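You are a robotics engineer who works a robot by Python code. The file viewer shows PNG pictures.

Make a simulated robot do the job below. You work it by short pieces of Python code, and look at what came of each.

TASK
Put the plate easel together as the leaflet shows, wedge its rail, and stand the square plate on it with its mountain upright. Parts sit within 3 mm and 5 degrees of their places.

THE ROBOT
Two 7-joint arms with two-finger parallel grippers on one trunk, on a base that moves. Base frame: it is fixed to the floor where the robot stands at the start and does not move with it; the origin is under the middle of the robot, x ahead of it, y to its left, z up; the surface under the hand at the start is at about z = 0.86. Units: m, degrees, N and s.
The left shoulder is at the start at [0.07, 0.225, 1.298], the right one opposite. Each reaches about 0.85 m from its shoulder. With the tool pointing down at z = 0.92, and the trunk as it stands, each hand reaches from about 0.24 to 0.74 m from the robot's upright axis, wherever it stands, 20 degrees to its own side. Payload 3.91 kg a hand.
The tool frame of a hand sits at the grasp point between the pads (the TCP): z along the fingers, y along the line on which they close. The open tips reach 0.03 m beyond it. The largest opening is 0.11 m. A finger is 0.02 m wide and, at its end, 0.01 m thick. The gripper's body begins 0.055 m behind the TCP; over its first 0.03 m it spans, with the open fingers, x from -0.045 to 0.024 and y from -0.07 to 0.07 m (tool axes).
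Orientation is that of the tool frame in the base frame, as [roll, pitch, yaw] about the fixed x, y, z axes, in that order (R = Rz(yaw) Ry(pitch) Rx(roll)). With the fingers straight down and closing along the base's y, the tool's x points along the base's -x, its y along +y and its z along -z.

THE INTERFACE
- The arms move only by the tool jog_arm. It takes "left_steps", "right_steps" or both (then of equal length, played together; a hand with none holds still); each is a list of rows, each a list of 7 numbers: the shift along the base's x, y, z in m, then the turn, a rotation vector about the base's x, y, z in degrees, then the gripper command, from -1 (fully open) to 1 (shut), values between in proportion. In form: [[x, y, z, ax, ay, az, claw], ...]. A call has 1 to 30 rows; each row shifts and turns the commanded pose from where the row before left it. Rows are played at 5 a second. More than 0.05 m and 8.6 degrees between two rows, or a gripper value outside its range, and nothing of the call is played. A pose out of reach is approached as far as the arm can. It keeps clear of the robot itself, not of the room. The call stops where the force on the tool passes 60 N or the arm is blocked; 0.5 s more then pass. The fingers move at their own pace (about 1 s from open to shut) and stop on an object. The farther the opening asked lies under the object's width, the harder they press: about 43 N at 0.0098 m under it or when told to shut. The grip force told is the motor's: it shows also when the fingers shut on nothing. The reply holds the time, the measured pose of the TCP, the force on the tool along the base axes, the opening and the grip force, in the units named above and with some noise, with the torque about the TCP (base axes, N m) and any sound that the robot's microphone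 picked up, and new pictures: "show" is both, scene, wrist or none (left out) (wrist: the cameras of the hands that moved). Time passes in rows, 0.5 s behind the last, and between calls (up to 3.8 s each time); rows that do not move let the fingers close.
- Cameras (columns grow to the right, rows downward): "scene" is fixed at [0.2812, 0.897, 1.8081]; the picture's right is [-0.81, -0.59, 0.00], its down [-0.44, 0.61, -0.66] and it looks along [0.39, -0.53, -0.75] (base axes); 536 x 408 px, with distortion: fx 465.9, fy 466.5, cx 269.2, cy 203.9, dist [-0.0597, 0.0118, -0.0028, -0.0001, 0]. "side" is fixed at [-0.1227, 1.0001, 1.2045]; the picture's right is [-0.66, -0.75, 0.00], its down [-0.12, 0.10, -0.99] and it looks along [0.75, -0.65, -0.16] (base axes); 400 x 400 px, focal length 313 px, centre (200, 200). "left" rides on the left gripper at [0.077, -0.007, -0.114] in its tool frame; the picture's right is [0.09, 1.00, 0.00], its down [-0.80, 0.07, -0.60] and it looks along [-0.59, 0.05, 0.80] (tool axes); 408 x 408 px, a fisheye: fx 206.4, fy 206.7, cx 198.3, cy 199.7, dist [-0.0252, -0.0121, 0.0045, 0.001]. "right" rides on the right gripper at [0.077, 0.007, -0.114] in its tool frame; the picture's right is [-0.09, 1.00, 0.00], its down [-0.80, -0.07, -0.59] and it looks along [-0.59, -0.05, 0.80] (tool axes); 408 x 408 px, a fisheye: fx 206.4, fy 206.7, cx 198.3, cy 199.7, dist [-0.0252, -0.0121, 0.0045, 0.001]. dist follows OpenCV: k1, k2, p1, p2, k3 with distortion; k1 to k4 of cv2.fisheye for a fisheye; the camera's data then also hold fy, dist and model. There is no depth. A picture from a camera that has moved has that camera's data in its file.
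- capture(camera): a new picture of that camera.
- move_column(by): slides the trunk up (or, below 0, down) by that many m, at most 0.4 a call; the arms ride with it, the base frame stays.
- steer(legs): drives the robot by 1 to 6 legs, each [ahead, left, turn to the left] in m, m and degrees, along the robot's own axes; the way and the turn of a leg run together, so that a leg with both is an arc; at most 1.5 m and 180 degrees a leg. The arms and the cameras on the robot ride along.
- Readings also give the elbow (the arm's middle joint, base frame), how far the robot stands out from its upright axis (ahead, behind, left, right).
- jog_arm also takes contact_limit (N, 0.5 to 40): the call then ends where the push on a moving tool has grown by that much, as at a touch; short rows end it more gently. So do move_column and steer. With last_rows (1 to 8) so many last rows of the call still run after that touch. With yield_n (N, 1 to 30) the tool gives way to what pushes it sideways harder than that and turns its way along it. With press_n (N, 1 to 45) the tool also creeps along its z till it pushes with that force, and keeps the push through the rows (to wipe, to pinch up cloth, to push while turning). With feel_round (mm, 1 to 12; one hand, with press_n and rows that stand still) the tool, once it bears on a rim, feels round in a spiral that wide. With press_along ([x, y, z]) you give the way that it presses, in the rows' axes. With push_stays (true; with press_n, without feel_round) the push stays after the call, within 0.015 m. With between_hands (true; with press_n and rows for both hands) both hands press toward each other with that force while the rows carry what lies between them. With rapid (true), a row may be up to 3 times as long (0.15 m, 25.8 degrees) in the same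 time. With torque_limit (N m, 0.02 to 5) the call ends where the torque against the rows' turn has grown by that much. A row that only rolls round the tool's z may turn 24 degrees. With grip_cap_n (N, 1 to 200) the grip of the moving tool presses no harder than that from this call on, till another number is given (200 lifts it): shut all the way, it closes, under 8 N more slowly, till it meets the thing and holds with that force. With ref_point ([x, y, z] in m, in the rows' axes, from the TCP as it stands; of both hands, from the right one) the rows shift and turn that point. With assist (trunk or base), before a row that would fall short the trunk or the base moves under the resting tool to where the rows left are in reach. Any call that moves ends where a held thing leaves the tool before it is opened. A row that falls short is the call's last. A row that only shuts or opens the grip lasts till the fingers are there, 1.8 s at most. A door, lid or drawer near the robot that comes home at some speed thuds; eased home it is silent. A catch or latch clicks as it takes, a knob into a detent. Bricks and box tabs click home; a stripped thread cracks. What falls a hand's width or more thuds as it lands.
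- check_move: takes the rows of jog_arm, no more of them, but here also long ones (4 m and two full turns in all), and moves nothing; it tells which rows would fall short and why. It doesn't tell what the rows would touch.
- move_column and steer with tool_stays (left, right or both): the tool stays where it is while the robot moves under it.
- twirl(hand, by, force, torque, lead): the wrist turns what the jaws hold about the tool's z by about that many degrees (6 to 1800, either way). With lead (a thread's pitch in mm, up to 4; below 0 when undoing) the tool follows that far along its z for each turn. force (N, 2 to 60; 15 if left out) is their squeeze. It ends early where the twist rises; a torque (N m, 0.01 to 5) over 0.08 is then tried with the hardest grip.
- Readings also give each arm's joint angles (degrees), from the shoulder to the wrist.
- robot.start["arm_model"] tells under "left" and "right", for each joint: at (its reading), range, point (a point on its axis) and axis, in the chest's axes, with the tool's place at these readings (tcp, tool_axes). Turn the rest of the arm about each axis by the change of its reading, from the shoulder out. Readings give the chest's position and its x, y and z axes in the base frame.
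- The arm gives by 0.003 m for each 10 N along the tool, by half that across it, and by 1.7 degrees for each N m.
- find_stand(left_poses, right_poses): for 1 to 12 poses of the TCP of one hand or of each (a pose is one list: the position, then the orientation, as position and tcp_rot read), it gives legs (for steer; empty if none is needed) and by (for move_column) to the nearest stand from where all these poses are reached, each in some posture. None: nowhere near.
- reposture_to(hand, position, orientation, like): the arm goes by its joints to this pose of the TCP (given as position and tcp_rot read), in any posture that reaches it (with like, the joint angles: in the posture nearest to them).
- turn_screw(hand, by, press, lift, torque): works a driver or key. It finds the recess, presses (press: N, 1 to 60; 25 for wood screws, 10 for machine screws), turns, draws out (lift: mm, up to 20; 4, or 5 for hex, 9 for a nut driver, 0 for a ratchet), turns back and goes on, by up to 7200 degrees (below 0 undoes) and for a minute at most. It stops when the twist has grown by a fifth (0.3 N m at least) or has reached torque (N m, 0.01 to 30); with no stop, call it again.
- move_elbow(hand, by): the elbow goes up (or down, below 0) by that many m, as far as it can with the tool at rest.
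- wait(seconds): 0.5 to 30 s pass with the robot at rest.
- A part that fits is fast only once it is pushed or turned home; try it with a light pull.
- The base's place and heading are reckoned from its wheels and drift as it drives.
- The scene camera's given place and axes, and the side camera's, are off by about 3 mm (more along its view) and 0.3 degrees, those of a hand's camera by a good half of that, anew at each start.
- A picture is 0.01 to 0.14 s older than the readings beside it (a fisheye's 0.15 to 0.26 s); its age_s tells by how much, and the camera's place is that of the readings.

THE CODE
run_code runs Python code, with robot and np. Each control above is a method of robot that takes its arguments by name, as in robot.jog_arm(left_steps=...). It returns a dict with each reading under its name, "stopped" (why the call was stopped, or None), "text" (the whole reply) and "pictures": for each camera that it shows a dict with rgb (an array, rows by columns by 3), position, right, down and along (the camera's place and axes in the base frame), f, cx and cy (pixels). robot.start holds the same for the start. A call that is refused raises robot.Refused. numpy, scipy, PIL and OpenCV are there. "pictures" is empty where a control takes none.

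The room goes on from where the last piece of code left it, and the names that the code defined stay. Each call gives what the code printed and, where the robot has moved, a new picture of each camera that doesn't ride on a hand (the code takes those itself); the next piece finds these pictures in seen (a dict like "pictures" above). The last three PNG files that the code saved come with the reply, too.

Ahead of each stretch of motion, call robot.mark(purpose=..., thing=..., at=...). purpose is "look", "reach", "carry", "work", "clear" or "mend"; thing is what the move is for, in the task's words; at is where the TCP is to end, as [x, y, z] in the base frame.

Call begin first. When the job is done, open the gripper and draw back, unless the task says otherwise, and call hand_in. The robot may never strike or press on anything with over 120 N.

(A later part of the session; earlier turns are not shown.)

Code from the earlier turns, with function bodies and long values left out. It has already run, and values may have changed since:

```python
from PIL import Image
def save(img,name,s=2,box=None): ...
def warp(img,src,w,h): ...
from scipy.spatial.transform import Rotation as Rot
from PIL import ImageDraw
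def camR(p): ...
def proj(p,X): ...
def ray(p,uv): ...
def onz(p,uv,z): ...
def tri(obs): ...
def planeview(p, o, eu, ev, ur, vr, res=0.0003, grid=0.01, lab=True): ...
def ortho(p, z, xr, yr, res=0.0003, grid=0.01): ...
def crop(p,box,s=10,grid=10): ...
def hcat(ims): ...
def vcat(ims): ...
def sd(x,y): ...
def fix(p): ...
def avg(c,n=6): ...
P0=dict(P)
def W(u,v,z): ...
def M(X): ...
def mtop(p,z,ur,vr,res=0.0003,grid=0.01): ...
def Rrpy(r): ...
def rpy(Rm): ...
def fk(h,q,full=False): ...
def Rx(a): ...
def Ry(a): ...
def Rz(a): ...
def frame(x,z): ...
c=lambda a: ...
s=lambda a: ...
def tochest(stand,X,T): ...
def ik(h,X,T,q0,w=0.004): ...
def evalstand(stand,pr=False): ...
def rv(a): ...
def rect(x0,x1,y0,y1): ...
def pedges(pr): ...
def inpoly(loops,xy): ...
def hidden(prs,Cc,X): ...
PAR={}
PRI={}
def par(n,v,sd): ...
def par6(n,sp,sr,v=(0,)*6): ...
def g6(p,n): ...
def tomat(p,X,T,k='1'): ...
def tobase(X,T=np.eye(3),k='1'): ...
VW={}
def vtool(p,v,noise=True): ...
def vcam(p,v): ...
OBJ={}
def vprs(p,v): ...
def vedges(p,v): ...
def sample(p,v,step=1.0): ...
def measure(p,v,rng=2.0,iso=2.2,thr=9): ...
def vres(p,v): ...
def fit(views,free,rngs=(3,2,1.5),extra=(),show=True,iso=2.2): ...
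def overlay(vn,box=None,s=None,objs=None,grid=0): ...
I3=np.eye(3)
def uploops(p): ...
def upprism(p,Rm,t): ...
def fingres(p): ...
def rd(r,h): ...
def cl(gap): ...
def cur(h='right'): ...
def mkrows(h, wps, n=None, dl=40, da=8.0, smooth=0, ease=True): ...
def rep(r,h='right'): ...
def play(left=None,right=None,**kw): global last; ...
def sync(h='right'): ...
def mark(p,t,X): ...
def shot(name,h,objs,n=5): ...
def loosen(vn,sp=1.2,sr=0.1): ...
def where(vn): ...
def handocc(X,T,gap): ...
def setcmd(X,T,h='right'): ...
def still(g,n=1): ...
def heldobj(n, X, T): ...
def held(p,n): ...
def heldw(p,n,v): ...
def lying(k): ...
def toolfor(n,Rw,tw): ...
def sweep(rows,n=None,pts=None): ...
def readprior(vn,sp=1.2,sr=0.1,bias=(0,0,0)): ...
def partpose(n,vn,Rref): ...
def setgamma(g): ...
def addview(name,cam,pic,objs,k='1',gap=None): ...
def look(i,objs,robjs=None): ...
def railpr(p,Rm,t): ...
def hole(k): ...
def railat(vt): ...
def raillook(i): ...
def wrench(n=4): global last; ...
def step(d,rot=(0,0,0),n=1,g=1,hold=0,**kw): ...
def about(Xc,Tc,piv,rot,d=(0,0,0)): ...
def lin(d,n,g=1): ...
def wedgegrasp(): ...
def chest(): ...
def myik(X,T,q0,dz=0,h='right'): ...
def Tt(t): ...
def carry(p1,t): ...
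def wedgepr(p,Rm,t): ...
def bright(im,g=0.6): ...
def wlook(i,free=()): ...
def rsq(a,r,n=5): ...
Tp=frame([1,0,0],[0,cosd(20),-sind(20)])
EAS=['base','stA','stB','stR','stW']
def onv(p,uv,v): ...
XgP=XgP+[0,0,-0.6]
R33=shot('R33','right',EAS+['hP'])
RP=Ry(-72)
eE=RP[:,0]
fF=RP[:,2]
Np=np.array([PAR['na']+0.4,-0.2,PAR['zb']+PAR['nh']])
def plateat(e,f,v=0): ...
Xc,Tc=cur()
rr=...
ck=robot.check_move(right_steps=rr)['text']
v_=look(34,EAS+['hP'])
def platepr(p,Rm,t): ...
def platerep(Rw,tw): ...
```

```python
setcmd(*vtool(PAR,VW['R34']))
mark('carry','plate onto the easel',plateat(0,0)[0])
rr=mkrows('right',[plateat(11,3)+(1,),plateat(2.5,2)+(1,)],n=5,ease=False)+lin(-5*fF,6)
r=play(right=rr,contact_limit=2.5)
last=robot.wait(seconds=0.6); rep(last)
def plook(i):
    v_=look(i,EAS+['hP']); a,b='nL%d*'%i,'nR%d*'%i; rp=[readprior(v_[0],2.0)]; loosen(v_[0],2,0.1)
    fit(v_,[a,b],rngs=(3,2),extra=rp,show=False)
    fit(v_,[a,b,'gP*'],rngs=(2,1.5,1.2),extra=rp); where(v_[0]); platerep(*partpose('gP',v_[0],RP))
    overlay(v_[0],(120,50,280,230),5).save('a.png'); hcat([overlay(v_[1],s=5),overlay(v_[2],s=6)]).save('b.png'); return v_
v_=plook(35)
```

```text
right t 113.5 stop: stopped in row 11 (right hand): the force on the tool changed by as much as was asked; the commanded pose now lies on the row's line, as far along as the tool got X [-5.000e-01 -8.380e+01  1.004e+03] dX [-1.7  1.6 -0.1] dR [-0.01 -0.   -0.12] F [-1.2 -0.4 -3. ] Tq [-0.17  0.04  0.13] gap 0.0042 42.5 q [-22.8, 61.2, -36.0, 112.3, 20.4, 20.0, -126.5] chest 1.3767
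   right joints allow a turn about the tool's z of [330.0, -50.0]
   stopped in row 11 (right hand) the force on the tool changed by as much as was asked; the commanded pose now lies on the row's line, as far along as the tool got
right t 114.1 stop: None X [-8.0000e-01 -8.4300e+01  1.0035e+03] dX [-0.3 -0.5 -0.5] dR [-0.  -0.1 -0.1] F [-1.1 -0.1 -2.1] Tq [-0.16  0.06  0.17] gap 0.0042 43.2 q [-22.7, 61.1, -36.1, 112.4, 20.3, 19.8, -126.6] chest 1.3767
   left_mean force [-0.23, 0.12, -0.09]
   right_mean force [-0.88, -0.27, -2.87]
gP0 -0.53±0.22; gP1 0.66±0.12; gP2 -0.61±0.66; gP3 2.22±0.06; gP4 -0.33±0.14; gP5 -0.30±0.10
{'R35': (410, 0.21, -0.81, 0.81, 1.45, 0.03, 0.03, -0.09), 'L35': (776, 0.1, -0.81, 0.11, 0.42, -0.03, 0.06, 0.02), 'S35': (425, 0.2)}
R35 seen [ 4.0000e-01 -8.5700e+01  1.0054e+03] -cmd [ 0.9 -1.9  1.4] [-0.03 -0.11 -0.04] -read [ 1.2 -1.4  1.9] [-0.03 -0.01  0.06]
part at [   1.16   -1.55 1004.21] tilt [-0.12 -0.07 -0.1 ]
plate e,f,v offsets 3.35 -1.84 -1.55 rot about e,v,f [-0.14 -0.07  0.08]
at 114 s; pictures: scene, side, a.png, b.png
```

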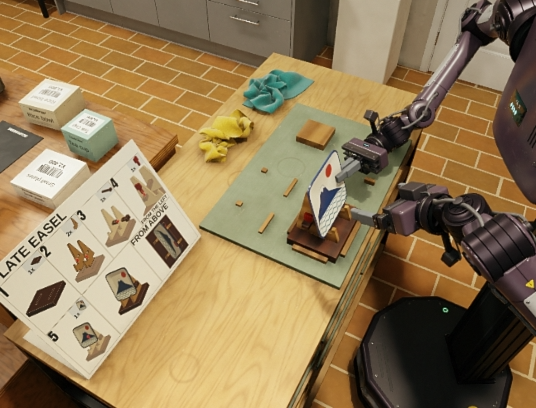

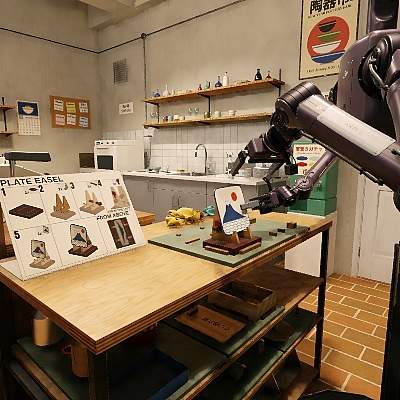

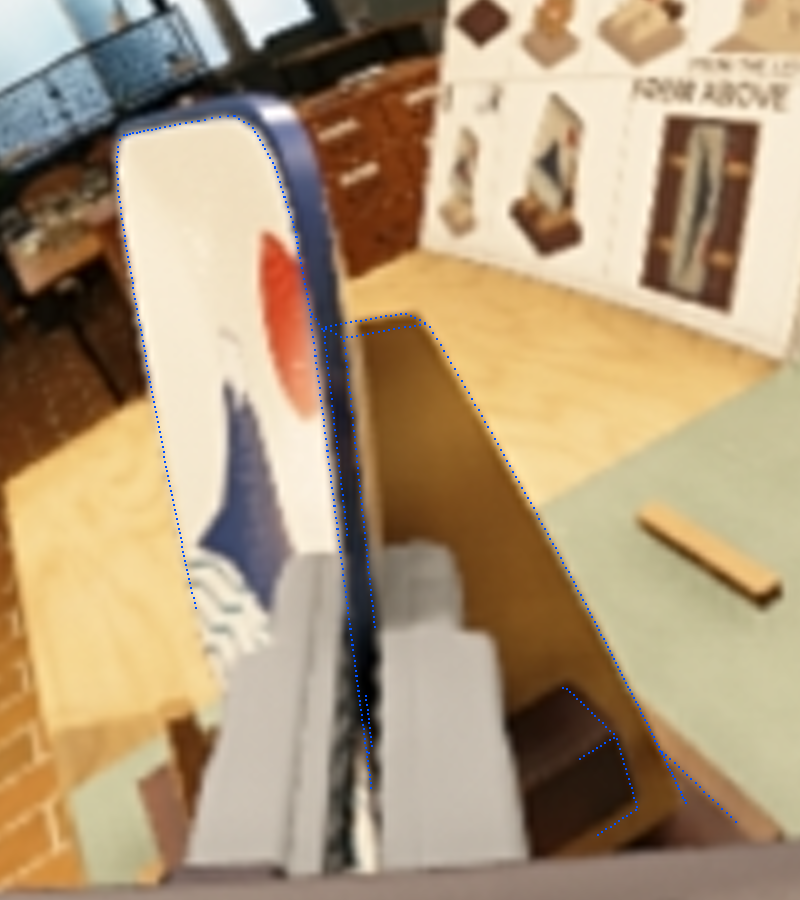

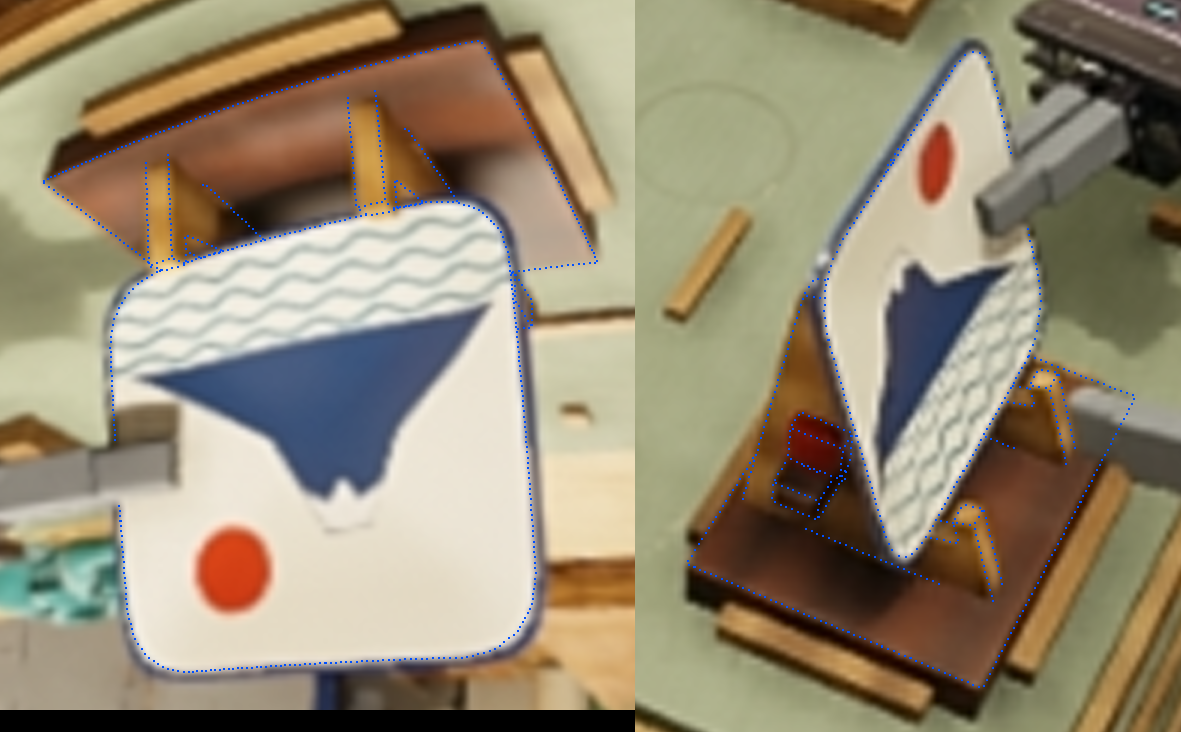

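```python
setcmd(*vtool(PAR,VW['R35']))
r=play(right=lin(0.6*fF+[0,1.2,0]-0.8*eE,2)+lin(-3.6*eE,5),contact_limit=3.5)
last=robot.wait(seconds=0.8); rep(last)
v_=plook(36)
```

```text
right t 116.3 stop: stopped in row 7 (right hand): the force on the tool changed by as much as was asked; the commanded pose now lies on the row's line, as far along as the tool got X [-7.0000e-01 -8.2700e+01  1.0003e+03] dX [ 0.9  1.8 -1.1] dR [ 0.27 -0.2  -0.  ] F [ 0.2 -0.2 -0.8] Tq [-0.08  0.05  0.15] gap 0.0042 43.4 q [-22.6, 60.6, -36.3, 111.8, 20.3, 20.4, -126.8] chest 1.3767
   right joints allow a turn about the tool's z of [340.0, -50.0]
   stopped in row 7 (right hand) the force on the tool changed by as much as was asked; the commanded pose now lies on the row's line, as far along as the tool got
right t 117.1 stop: None X [-4.0000e-01 -8.2600e+01  1.0003e+03] dX [0.2 0.1 0. ] dR [-0.06  0.1   0.01] F [-1.5 -0.2  0.3] Tq [-0.1   0.07  0.21] gap 0.0042 43.7 q [-22.5, 60.6, -36.3, 111.7, 20.2, 20.4, -126.8] chest 1.3768
   left_mean force [0.06, -0.07, -0.16]
   right_mean force [-1.43, 0.0, -0.48]
gP0 -0.82±0.21; gP1 0.67±0.11; gP2 -0.77±0.63; gP3 2.24±0.06; gP4 -0.11±0.13; gP5 -0.15±0.10
{'R36': (447, 0.2, -0.3, 0.68, 2.08, 0.06, -0.08, -0.05), 'L36': (758, 0.1, -0.83, 0.13, 0.21, -0.05, 0.05, 0.04), 'S36': (404, 0.2)}
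R36 seen [-5.0000e-01 -8.5500e+01  1.0024e+03] -cmd [ 0.1 -2.8  2.1] [-0.09  0.18  0.04] -read [-0.1 -2.9  2.1] [-0.03  0.08  0.03]
part at [ 1.40000e-01 -1.50000e+00  1.00158e+03] tilt [ 0.31 -0.02 -0.13]
plate e,f,v offsets 0.54 -1.68 -1.5 rot about e,v,f [-0.03 -0.02 -0.34]
at 117 s; pictures: scene, side, a.png, b.png
```

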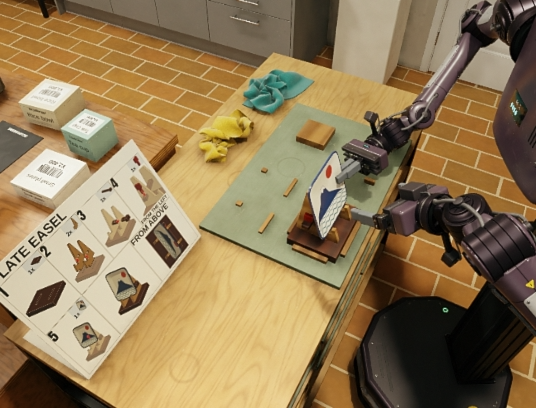

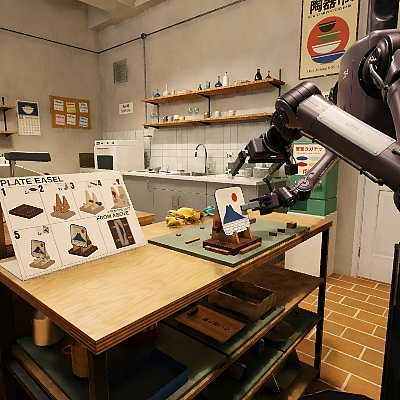

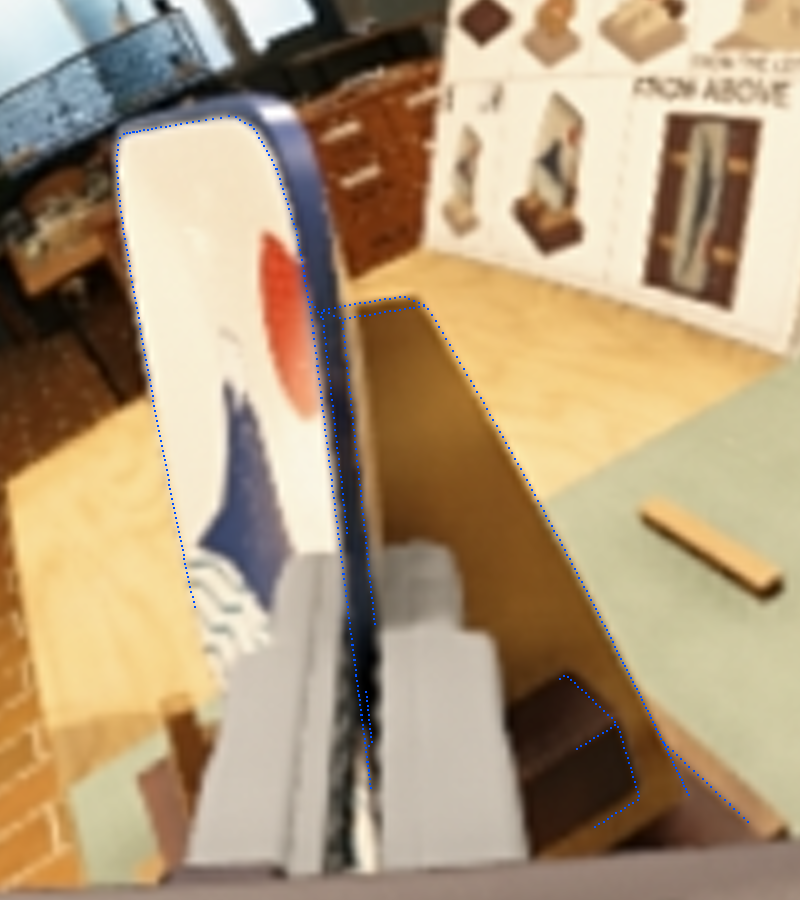

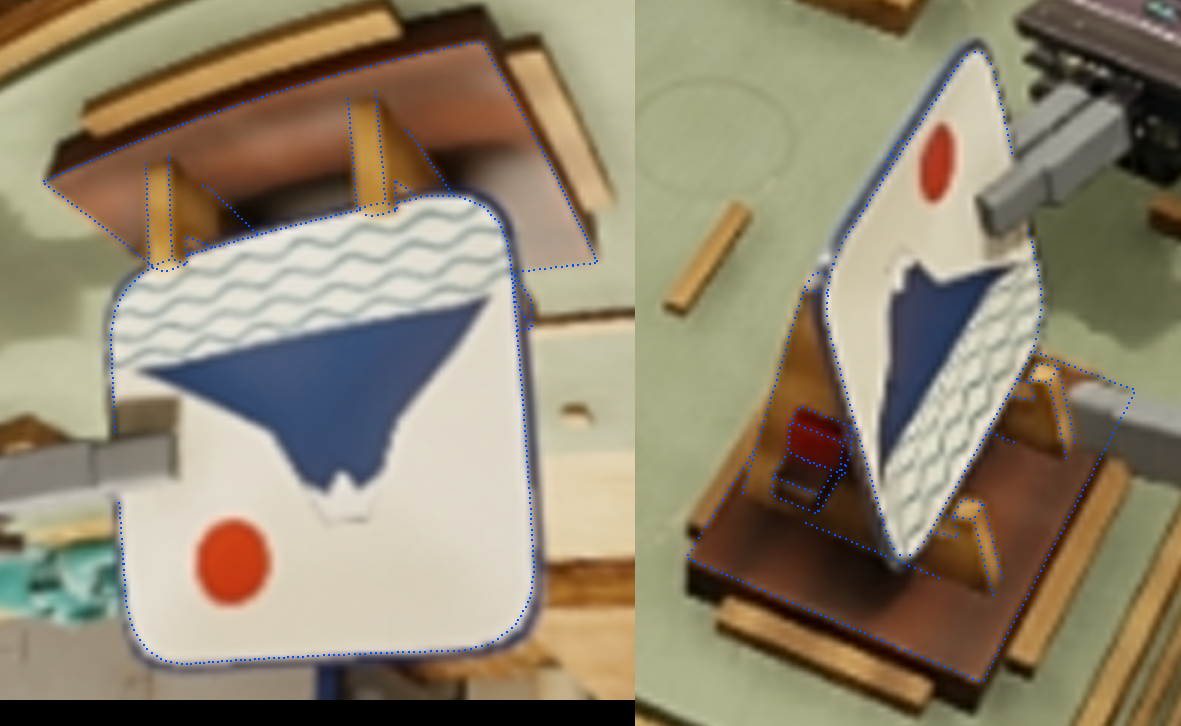

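```python
def face(vn,f=14.0):
    cm=vcam(PAR,VW[vn]); o=np.array([Np[0],0,Np[2]])+f*fF
    im=planeview(cm,o,[0,1,0],eE,(95,-95),(175,-25),0.2,0); d=ImageDraw.Draw(im,'RGBA')
    for g in(-80,-77,0,77,80): d.line([((95-g)*5,0),((95-g)*5,1000)],fill=(255,0,0,130))
    for g in(0,160): d.line([(0,(175-g)*5),(950,(175-g)*5)],fill=(255,0,0,130))
    return im
face('L36').save('a.png')
cm=vcam(PAR,VW['L36']); o=np.array([Np[0],0,Np[2]])+14*fF
for e0,e1 in((45,62),(100,135)):
    im=np.array(planeview(cm,o,[0,1,0],eE,(-95,95),(e0,e1),0.1,0)).astype(float); pf=((im/255)**1.9).mean(0)[:,0]; g=np.gradient(pf); x=-95+0.1*np.arange(len(pf))
    print('white edges',x[100+g[100:260].argmax()],x[1640+g[1640:1800].argmin()],'darkest',x[120+pf[120:200].argmin()],x[1700+pf[1700:1790].argmin()])
fit(v_,['sA*','sB*'],rngs=(1.5,1.2))
```

```text
white edges -78.1 75.80000000000001 darkest -80.0 78.10000000000002
white edges -78.7 75.30000000000001 darkest -82.3 77.70000000000002
sA0 1.30±0.69; sA1 0.19±1.53; sA2 -0.01±1.63; sA3 -0.29±1.46; sA4 0.11±0.69; sA5 0.60±1.64; sB0 1.04±0.63; sB1 -0.95±1.27; sB2 -2.56±0.49; sB3 0.33±1.41; sB4 -0.12±0.42; sB5 -0.38±1.76
{'R36': (409, 0.1), 'L36': (758, 0.1), 'S36': (395, 0.2)}
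at 117 s; pictures: a.png
```

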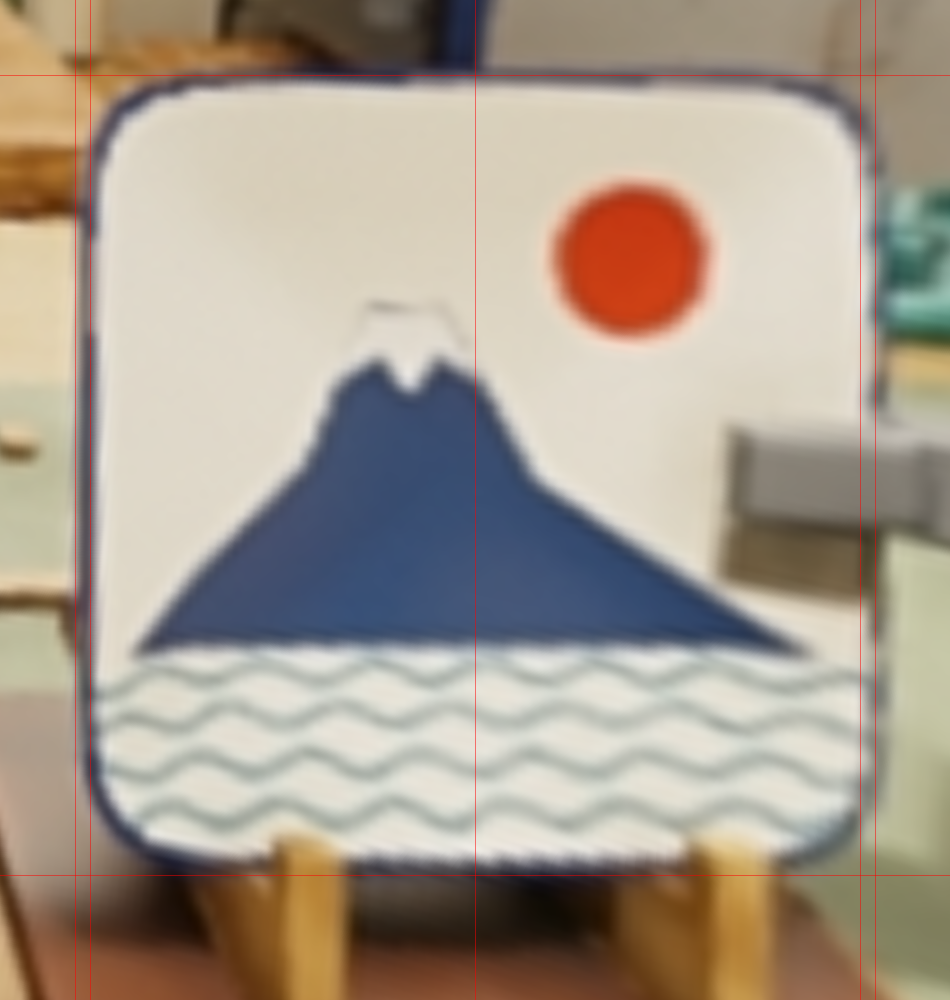

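```python
for k in 'AB':
    for j,x in enumerate([0.5,-0.3,-0.6,0.2,0.25,0]): PAR['s%s%d'%(k,j)]=x
setcmd(*vtool(PAR,VW['R36']))
Xc,Tc=cur(); X1,T1=about(Xc,Tc,[0,0,1000],0.25*eE,0.9*fF+1.0*eE+[0,0.5,0])
r=play(right=mkrows('right',[(X1,T1,1)],n=1)+lin([0,1.0,0],2)+still(1,1)+lin(-0.8*fF-1.2*eE,3)+still(1,3))
v_=plook(37)
```

```text
right t 119.1 stop: None X [-8.0000e-01 -8.1700e+01  1.0011e+03] dX [-0.5  2.3 -1. ] dR [ 0.2  -0.19 -0.31] F [ 0.3 -1.4  2.3] Tq [-0.12  0.08  0.04] gap 0.0042 43.7 q [-22.4, 60.2, -36.5, 111.7, 20.3, 20.3, -127.1] chest 1.3768
   left_mean force [0.13, -0.08, -0.05]
   right_mean force [1.06, -1.13, 1.55]
   right joints allow a turn about the tool's z of [340.0, -50.0]
gP0 -0.77±0.20; gP1 0.67±0.10; gP2 -1.23±0.63; gP3 2.14±0.06; gP4 -0.15±0.13; gP5 -0.17±0.10
{'R37': (485, 0.2, 1.75, -0.23, 2.47, 0.07, 0.01, -0.07), 'L37': (762, 0.1, -0.76, -0.31, 0.03, -0.02, 0.06, 0.08), 'S37': (407, 0.2)}
R37 seen [-7.000e-01 -8.390e+01  1.002e+03] -cmd [-0.4  0.2 -0.1] [ 0.17 -0.08 -0.29] -read [ 0.1 -2.1  0.9] [-0.03  0.11  0.01]
part at [-2.00000e-02 -2.70000e-01  1.00152e+03] tilt [ 0.49 -0.11 -0.26]
plate e,f,v offsets 0.42 -1.55 -0.27 rot about e,v,f [-0.1  -0.11 -0.55]
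at 119 s; pictures: scene, side, a.png, b.png
```

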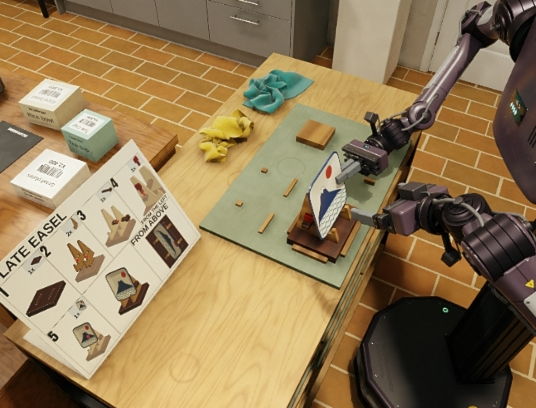

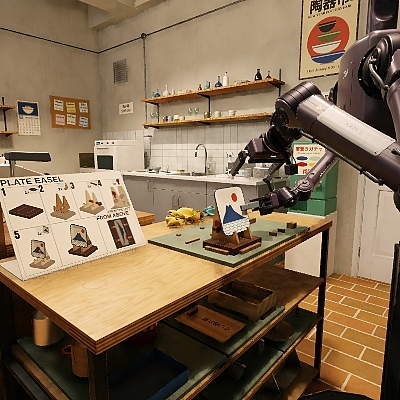

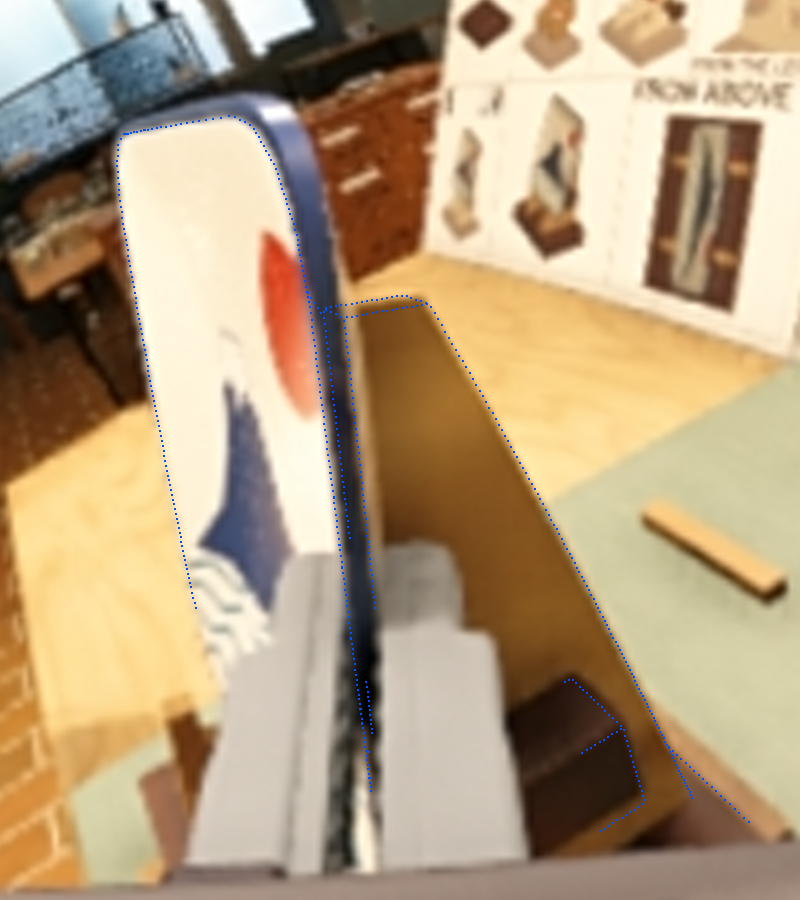

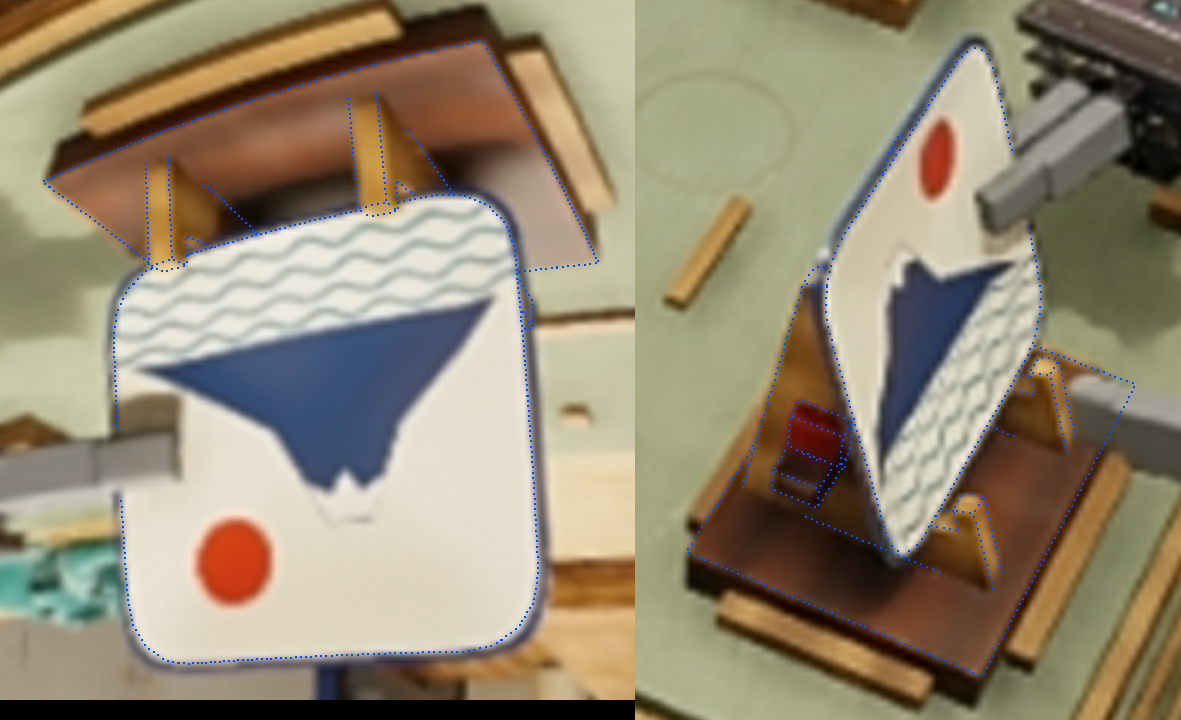

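```python
Xc,Tc=cur(); Xe=Xc-130*Tc[:,2]+[0,0,15]
mark('clear','plate',Xe)
r=play(right=still(cl(19),1)+still(cl(19),1))
assert r['right_finger_gap']>0.015
rr=mkrows('right',[(Xc-40*Tc[:,2],Tc,cl(19)),(Xe,Tc,-1)],dl=28)
assert 'every row' in robot.check_move(right_steps=rr)['text']
r=play(right=rr+still(-1,3))
par6('sP',3,3); OBJ['stP']=lambda p,v:platepr(p,rv(g6(p,'sP')[3:])@RP,Np+80*eE+13.7*fF+g6(p,'sP')[:3])
OBJ['stPb']=lambda p,v:[([rsq(80,26)],-5,-0.5)+OBJ['stP'](p,v)[0][3:],([rsq(55,18)],-13.5,-5)+OBJ['stP'](p,v)[0][3:]]
v_=look(38,EAS+['stP','~stPb']); loosen('R38',2,0.1); rp=[readprior('R38',2.0)]
fit(v_,['nL38*','nR38*'],rngs=(3,2),extra=rp,show=False)
fit(v_,['nL38*','nR38*','sP*','sA*','sB*','sR*','sW*'],rngs=(2,1.5,1.2),extra=rp)
overlay('R38',(120,50,300,230),5).save('a.png'); hcat([overlay('L38',s=5).rotate(180),overlay('S38',s=6)]).save('b.png')
hcat([crop(avg('side'),(185,170,275,265),8,0),crop(VW['S38']['pic'],(275,140,370,270),6,0)]).save('c.png')
```

```text
right t 120.5 stop: None X [-7.0000e-01 -8.1800e+01  1.0014e+03] dX [-0.4  2.2 -0.7] dR [ 0.14  0.01 -0.2 ] F [-0.3 -0.2  0. ] Tq [-0.   -0.01 -0.05] gap 0.0191 0.0 q [-22.5, 60.4, -36.4, 111.8, 20.3, 20.2, -127.0] chest 1.3768
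   left_mean force [0.04, -0.11, -0.02]
   right_mean force [0.14, -0.08, 0.14]
   right joints allow a turn about the tool's z of [340.0, -50.0]
right t 122.4 stop: None X [ -48.3 -200.2 1028.6] dX [-1.5  4.3 -3. ] dR [-0.14 -0.38 -0.15] F [-0.6  0.3 -0.1] Tq [-0.03 -0.01  0.  ] gap 0.1103 0.0 q [-50.1, 83.0, -32.8, 117.4, 51.3, 30.2, -116.0] chest 1.3768
   left_mean force [0.33, -0.28, 0.02]
   right_mean force [0.15, -0.66, 0.1]
   right joints allow a turn about the tool's z of [290.0, -50.0]
sA0 1.03±0.66; sA1 0.85±1.42; sA2 -0.14±0.94; sA3 -0.62±1.46; sA4 0.16±0.69; sA5 0.38±1.55; sB0 1.42±0.48; sB1 0.02±0.70; sB2 0.40±0.49; sB3 0.05±1.15; sB4 -0.12±0.41; sB5 -0.06±1.06; sR0 1.85±0.54; sR1 -0.43±0.87; sR2 -0.03±0.65; sR3 0.13±1.14; sR4 -0.01±1.83; sR5 0.28±1.00; sW0 0.13±1.79; sW1 -0.56±1.54; sW2 0.47±1.74; sW3 0.20±2.97; sW4 -0.01±2.97; sW5 0.05±2.98; sP0 0.50±0.12; sP1 -0.30±0.19; sP2 -0.55±0.21; sP3 0.45±0.13; sP4 -0.15±0.09; sP5 -0.31±0.08
{'R38': (775, 0.19, 2.34, 1.29, 0.8, 0.03, -0.1, 0.05), 'L38': (854, 0.1, -0.09, -0.49, -0.92, 0.0, -0.0, 0.0), 'S38': (469, 0.19)}
at 122 s; pictures: scene, side, a.png, b.png, c.png
```

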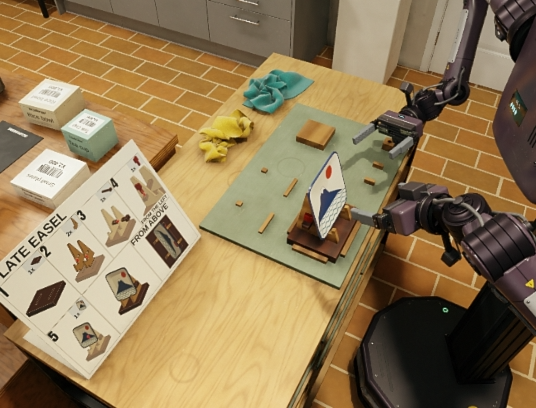

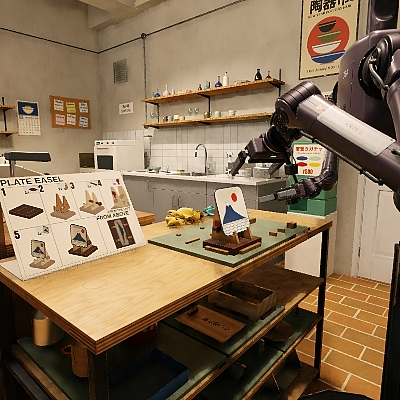

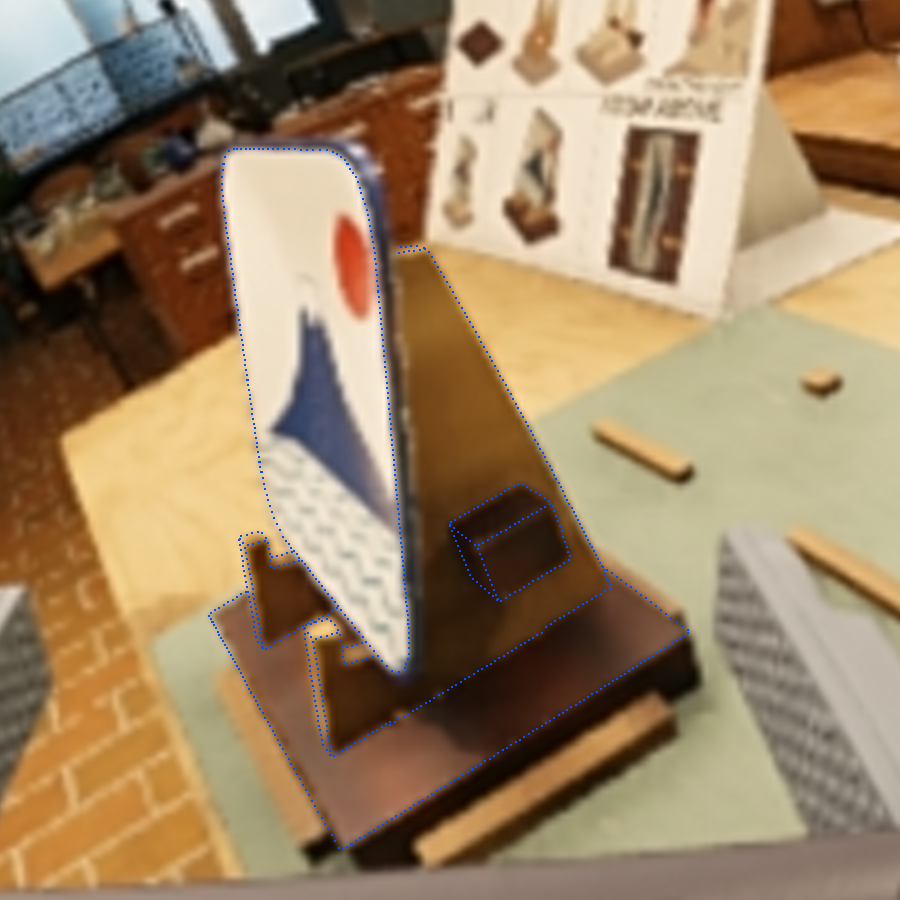

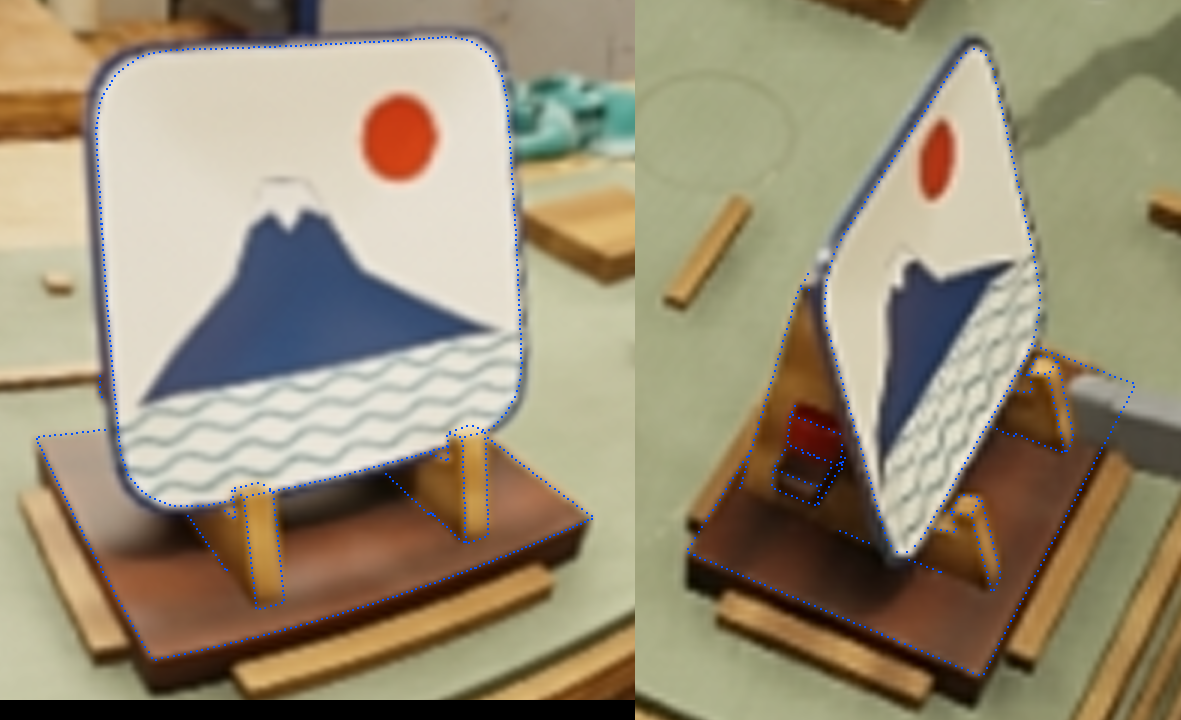

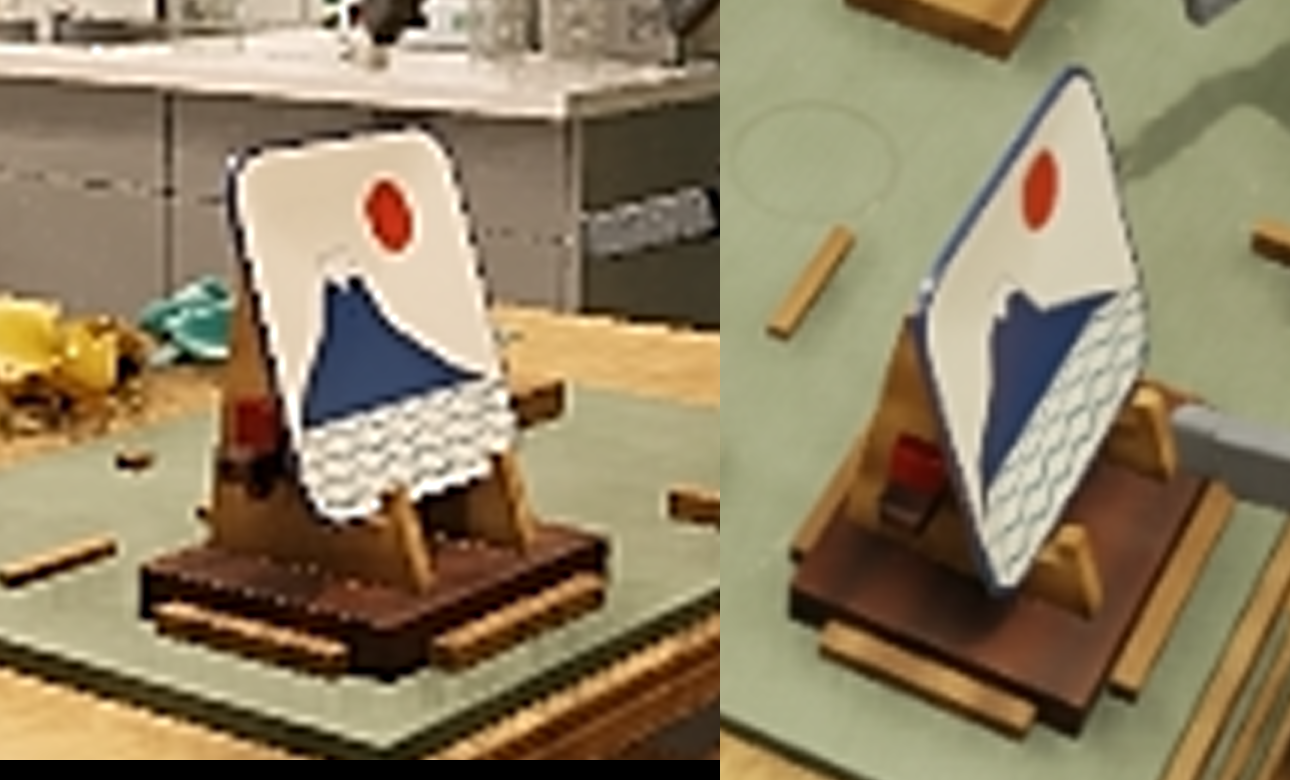

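```python
last=robot.wait(seconds=2)
v_=look(39,EAS+['stP','~stPb']); loosen('R39',2,0.1); rp=[readprior('R39',2.0)]
fit(v_,['nL39*','nR39*'],rngs=(3,2),extra=rp,show=False)
fit(v_,['nL39*','nR39*','sP*'],rngs=(2,1.2),extra=rp)
a=P0['scene']['rgb']; b=VW['S39']['pic']['rgb']
Image.fromarray(np.hstack([a,b,np.clip(3*np.abs(a.astype(int)-b),0,255).astype(np.uint8)])).save('a.png')
```

```text
sP0 0.50±0.10; sP1 -0.28±0.16; sP2 -0.57±0.20; sP3 0.48±0.13; sP4 -0.15±0.08; sP5 -0.30±0.08
{'R39': (789, 0.1, 2.3, 1.52, 0.53, 0.04, -0.1, 0.07), 'L39': (857, 0.1, -0.05, -0.45, -0.95, 0.02, -0.01, 0.01), 'S39': (465, 0.19)}
at 124 s; pictures: scene, side, a.png
```

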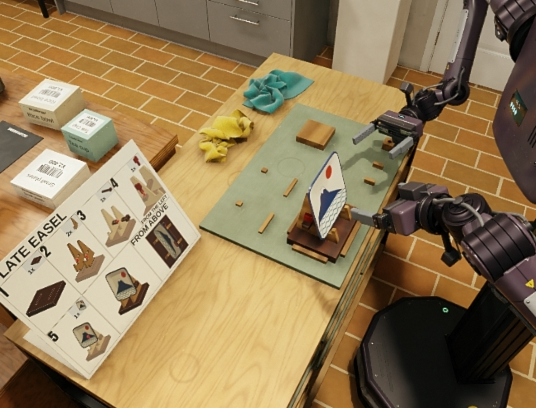

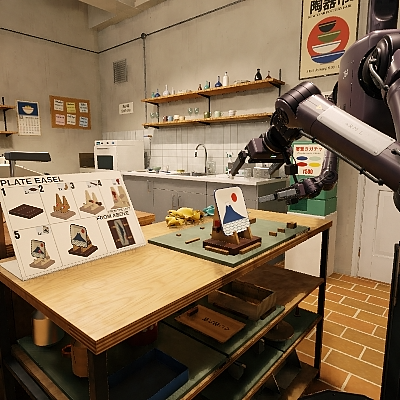

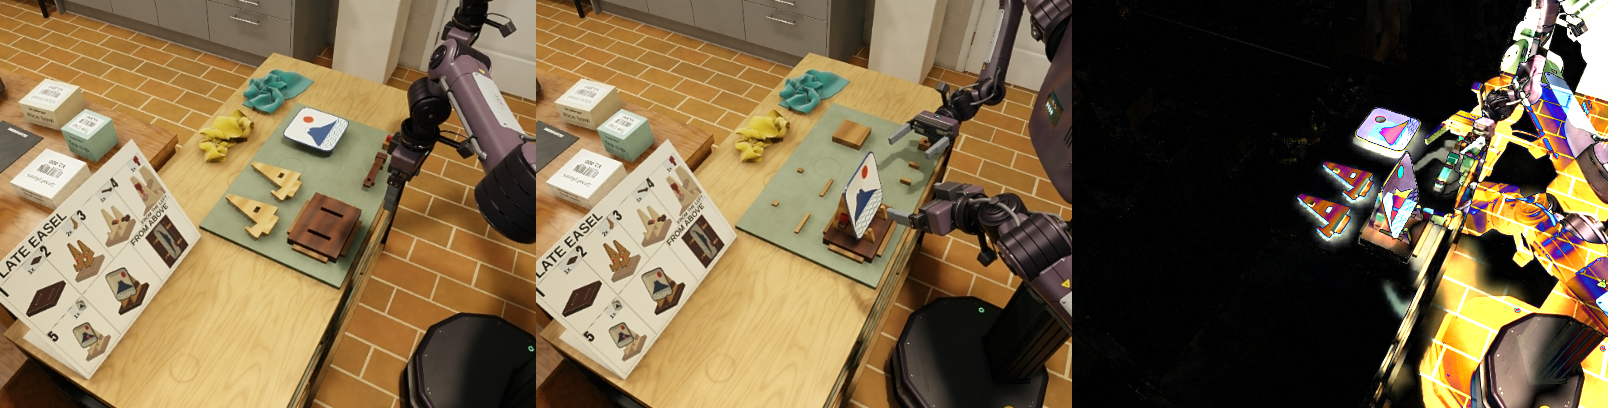

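Request:
hand_in()

```text
Handed in.
```

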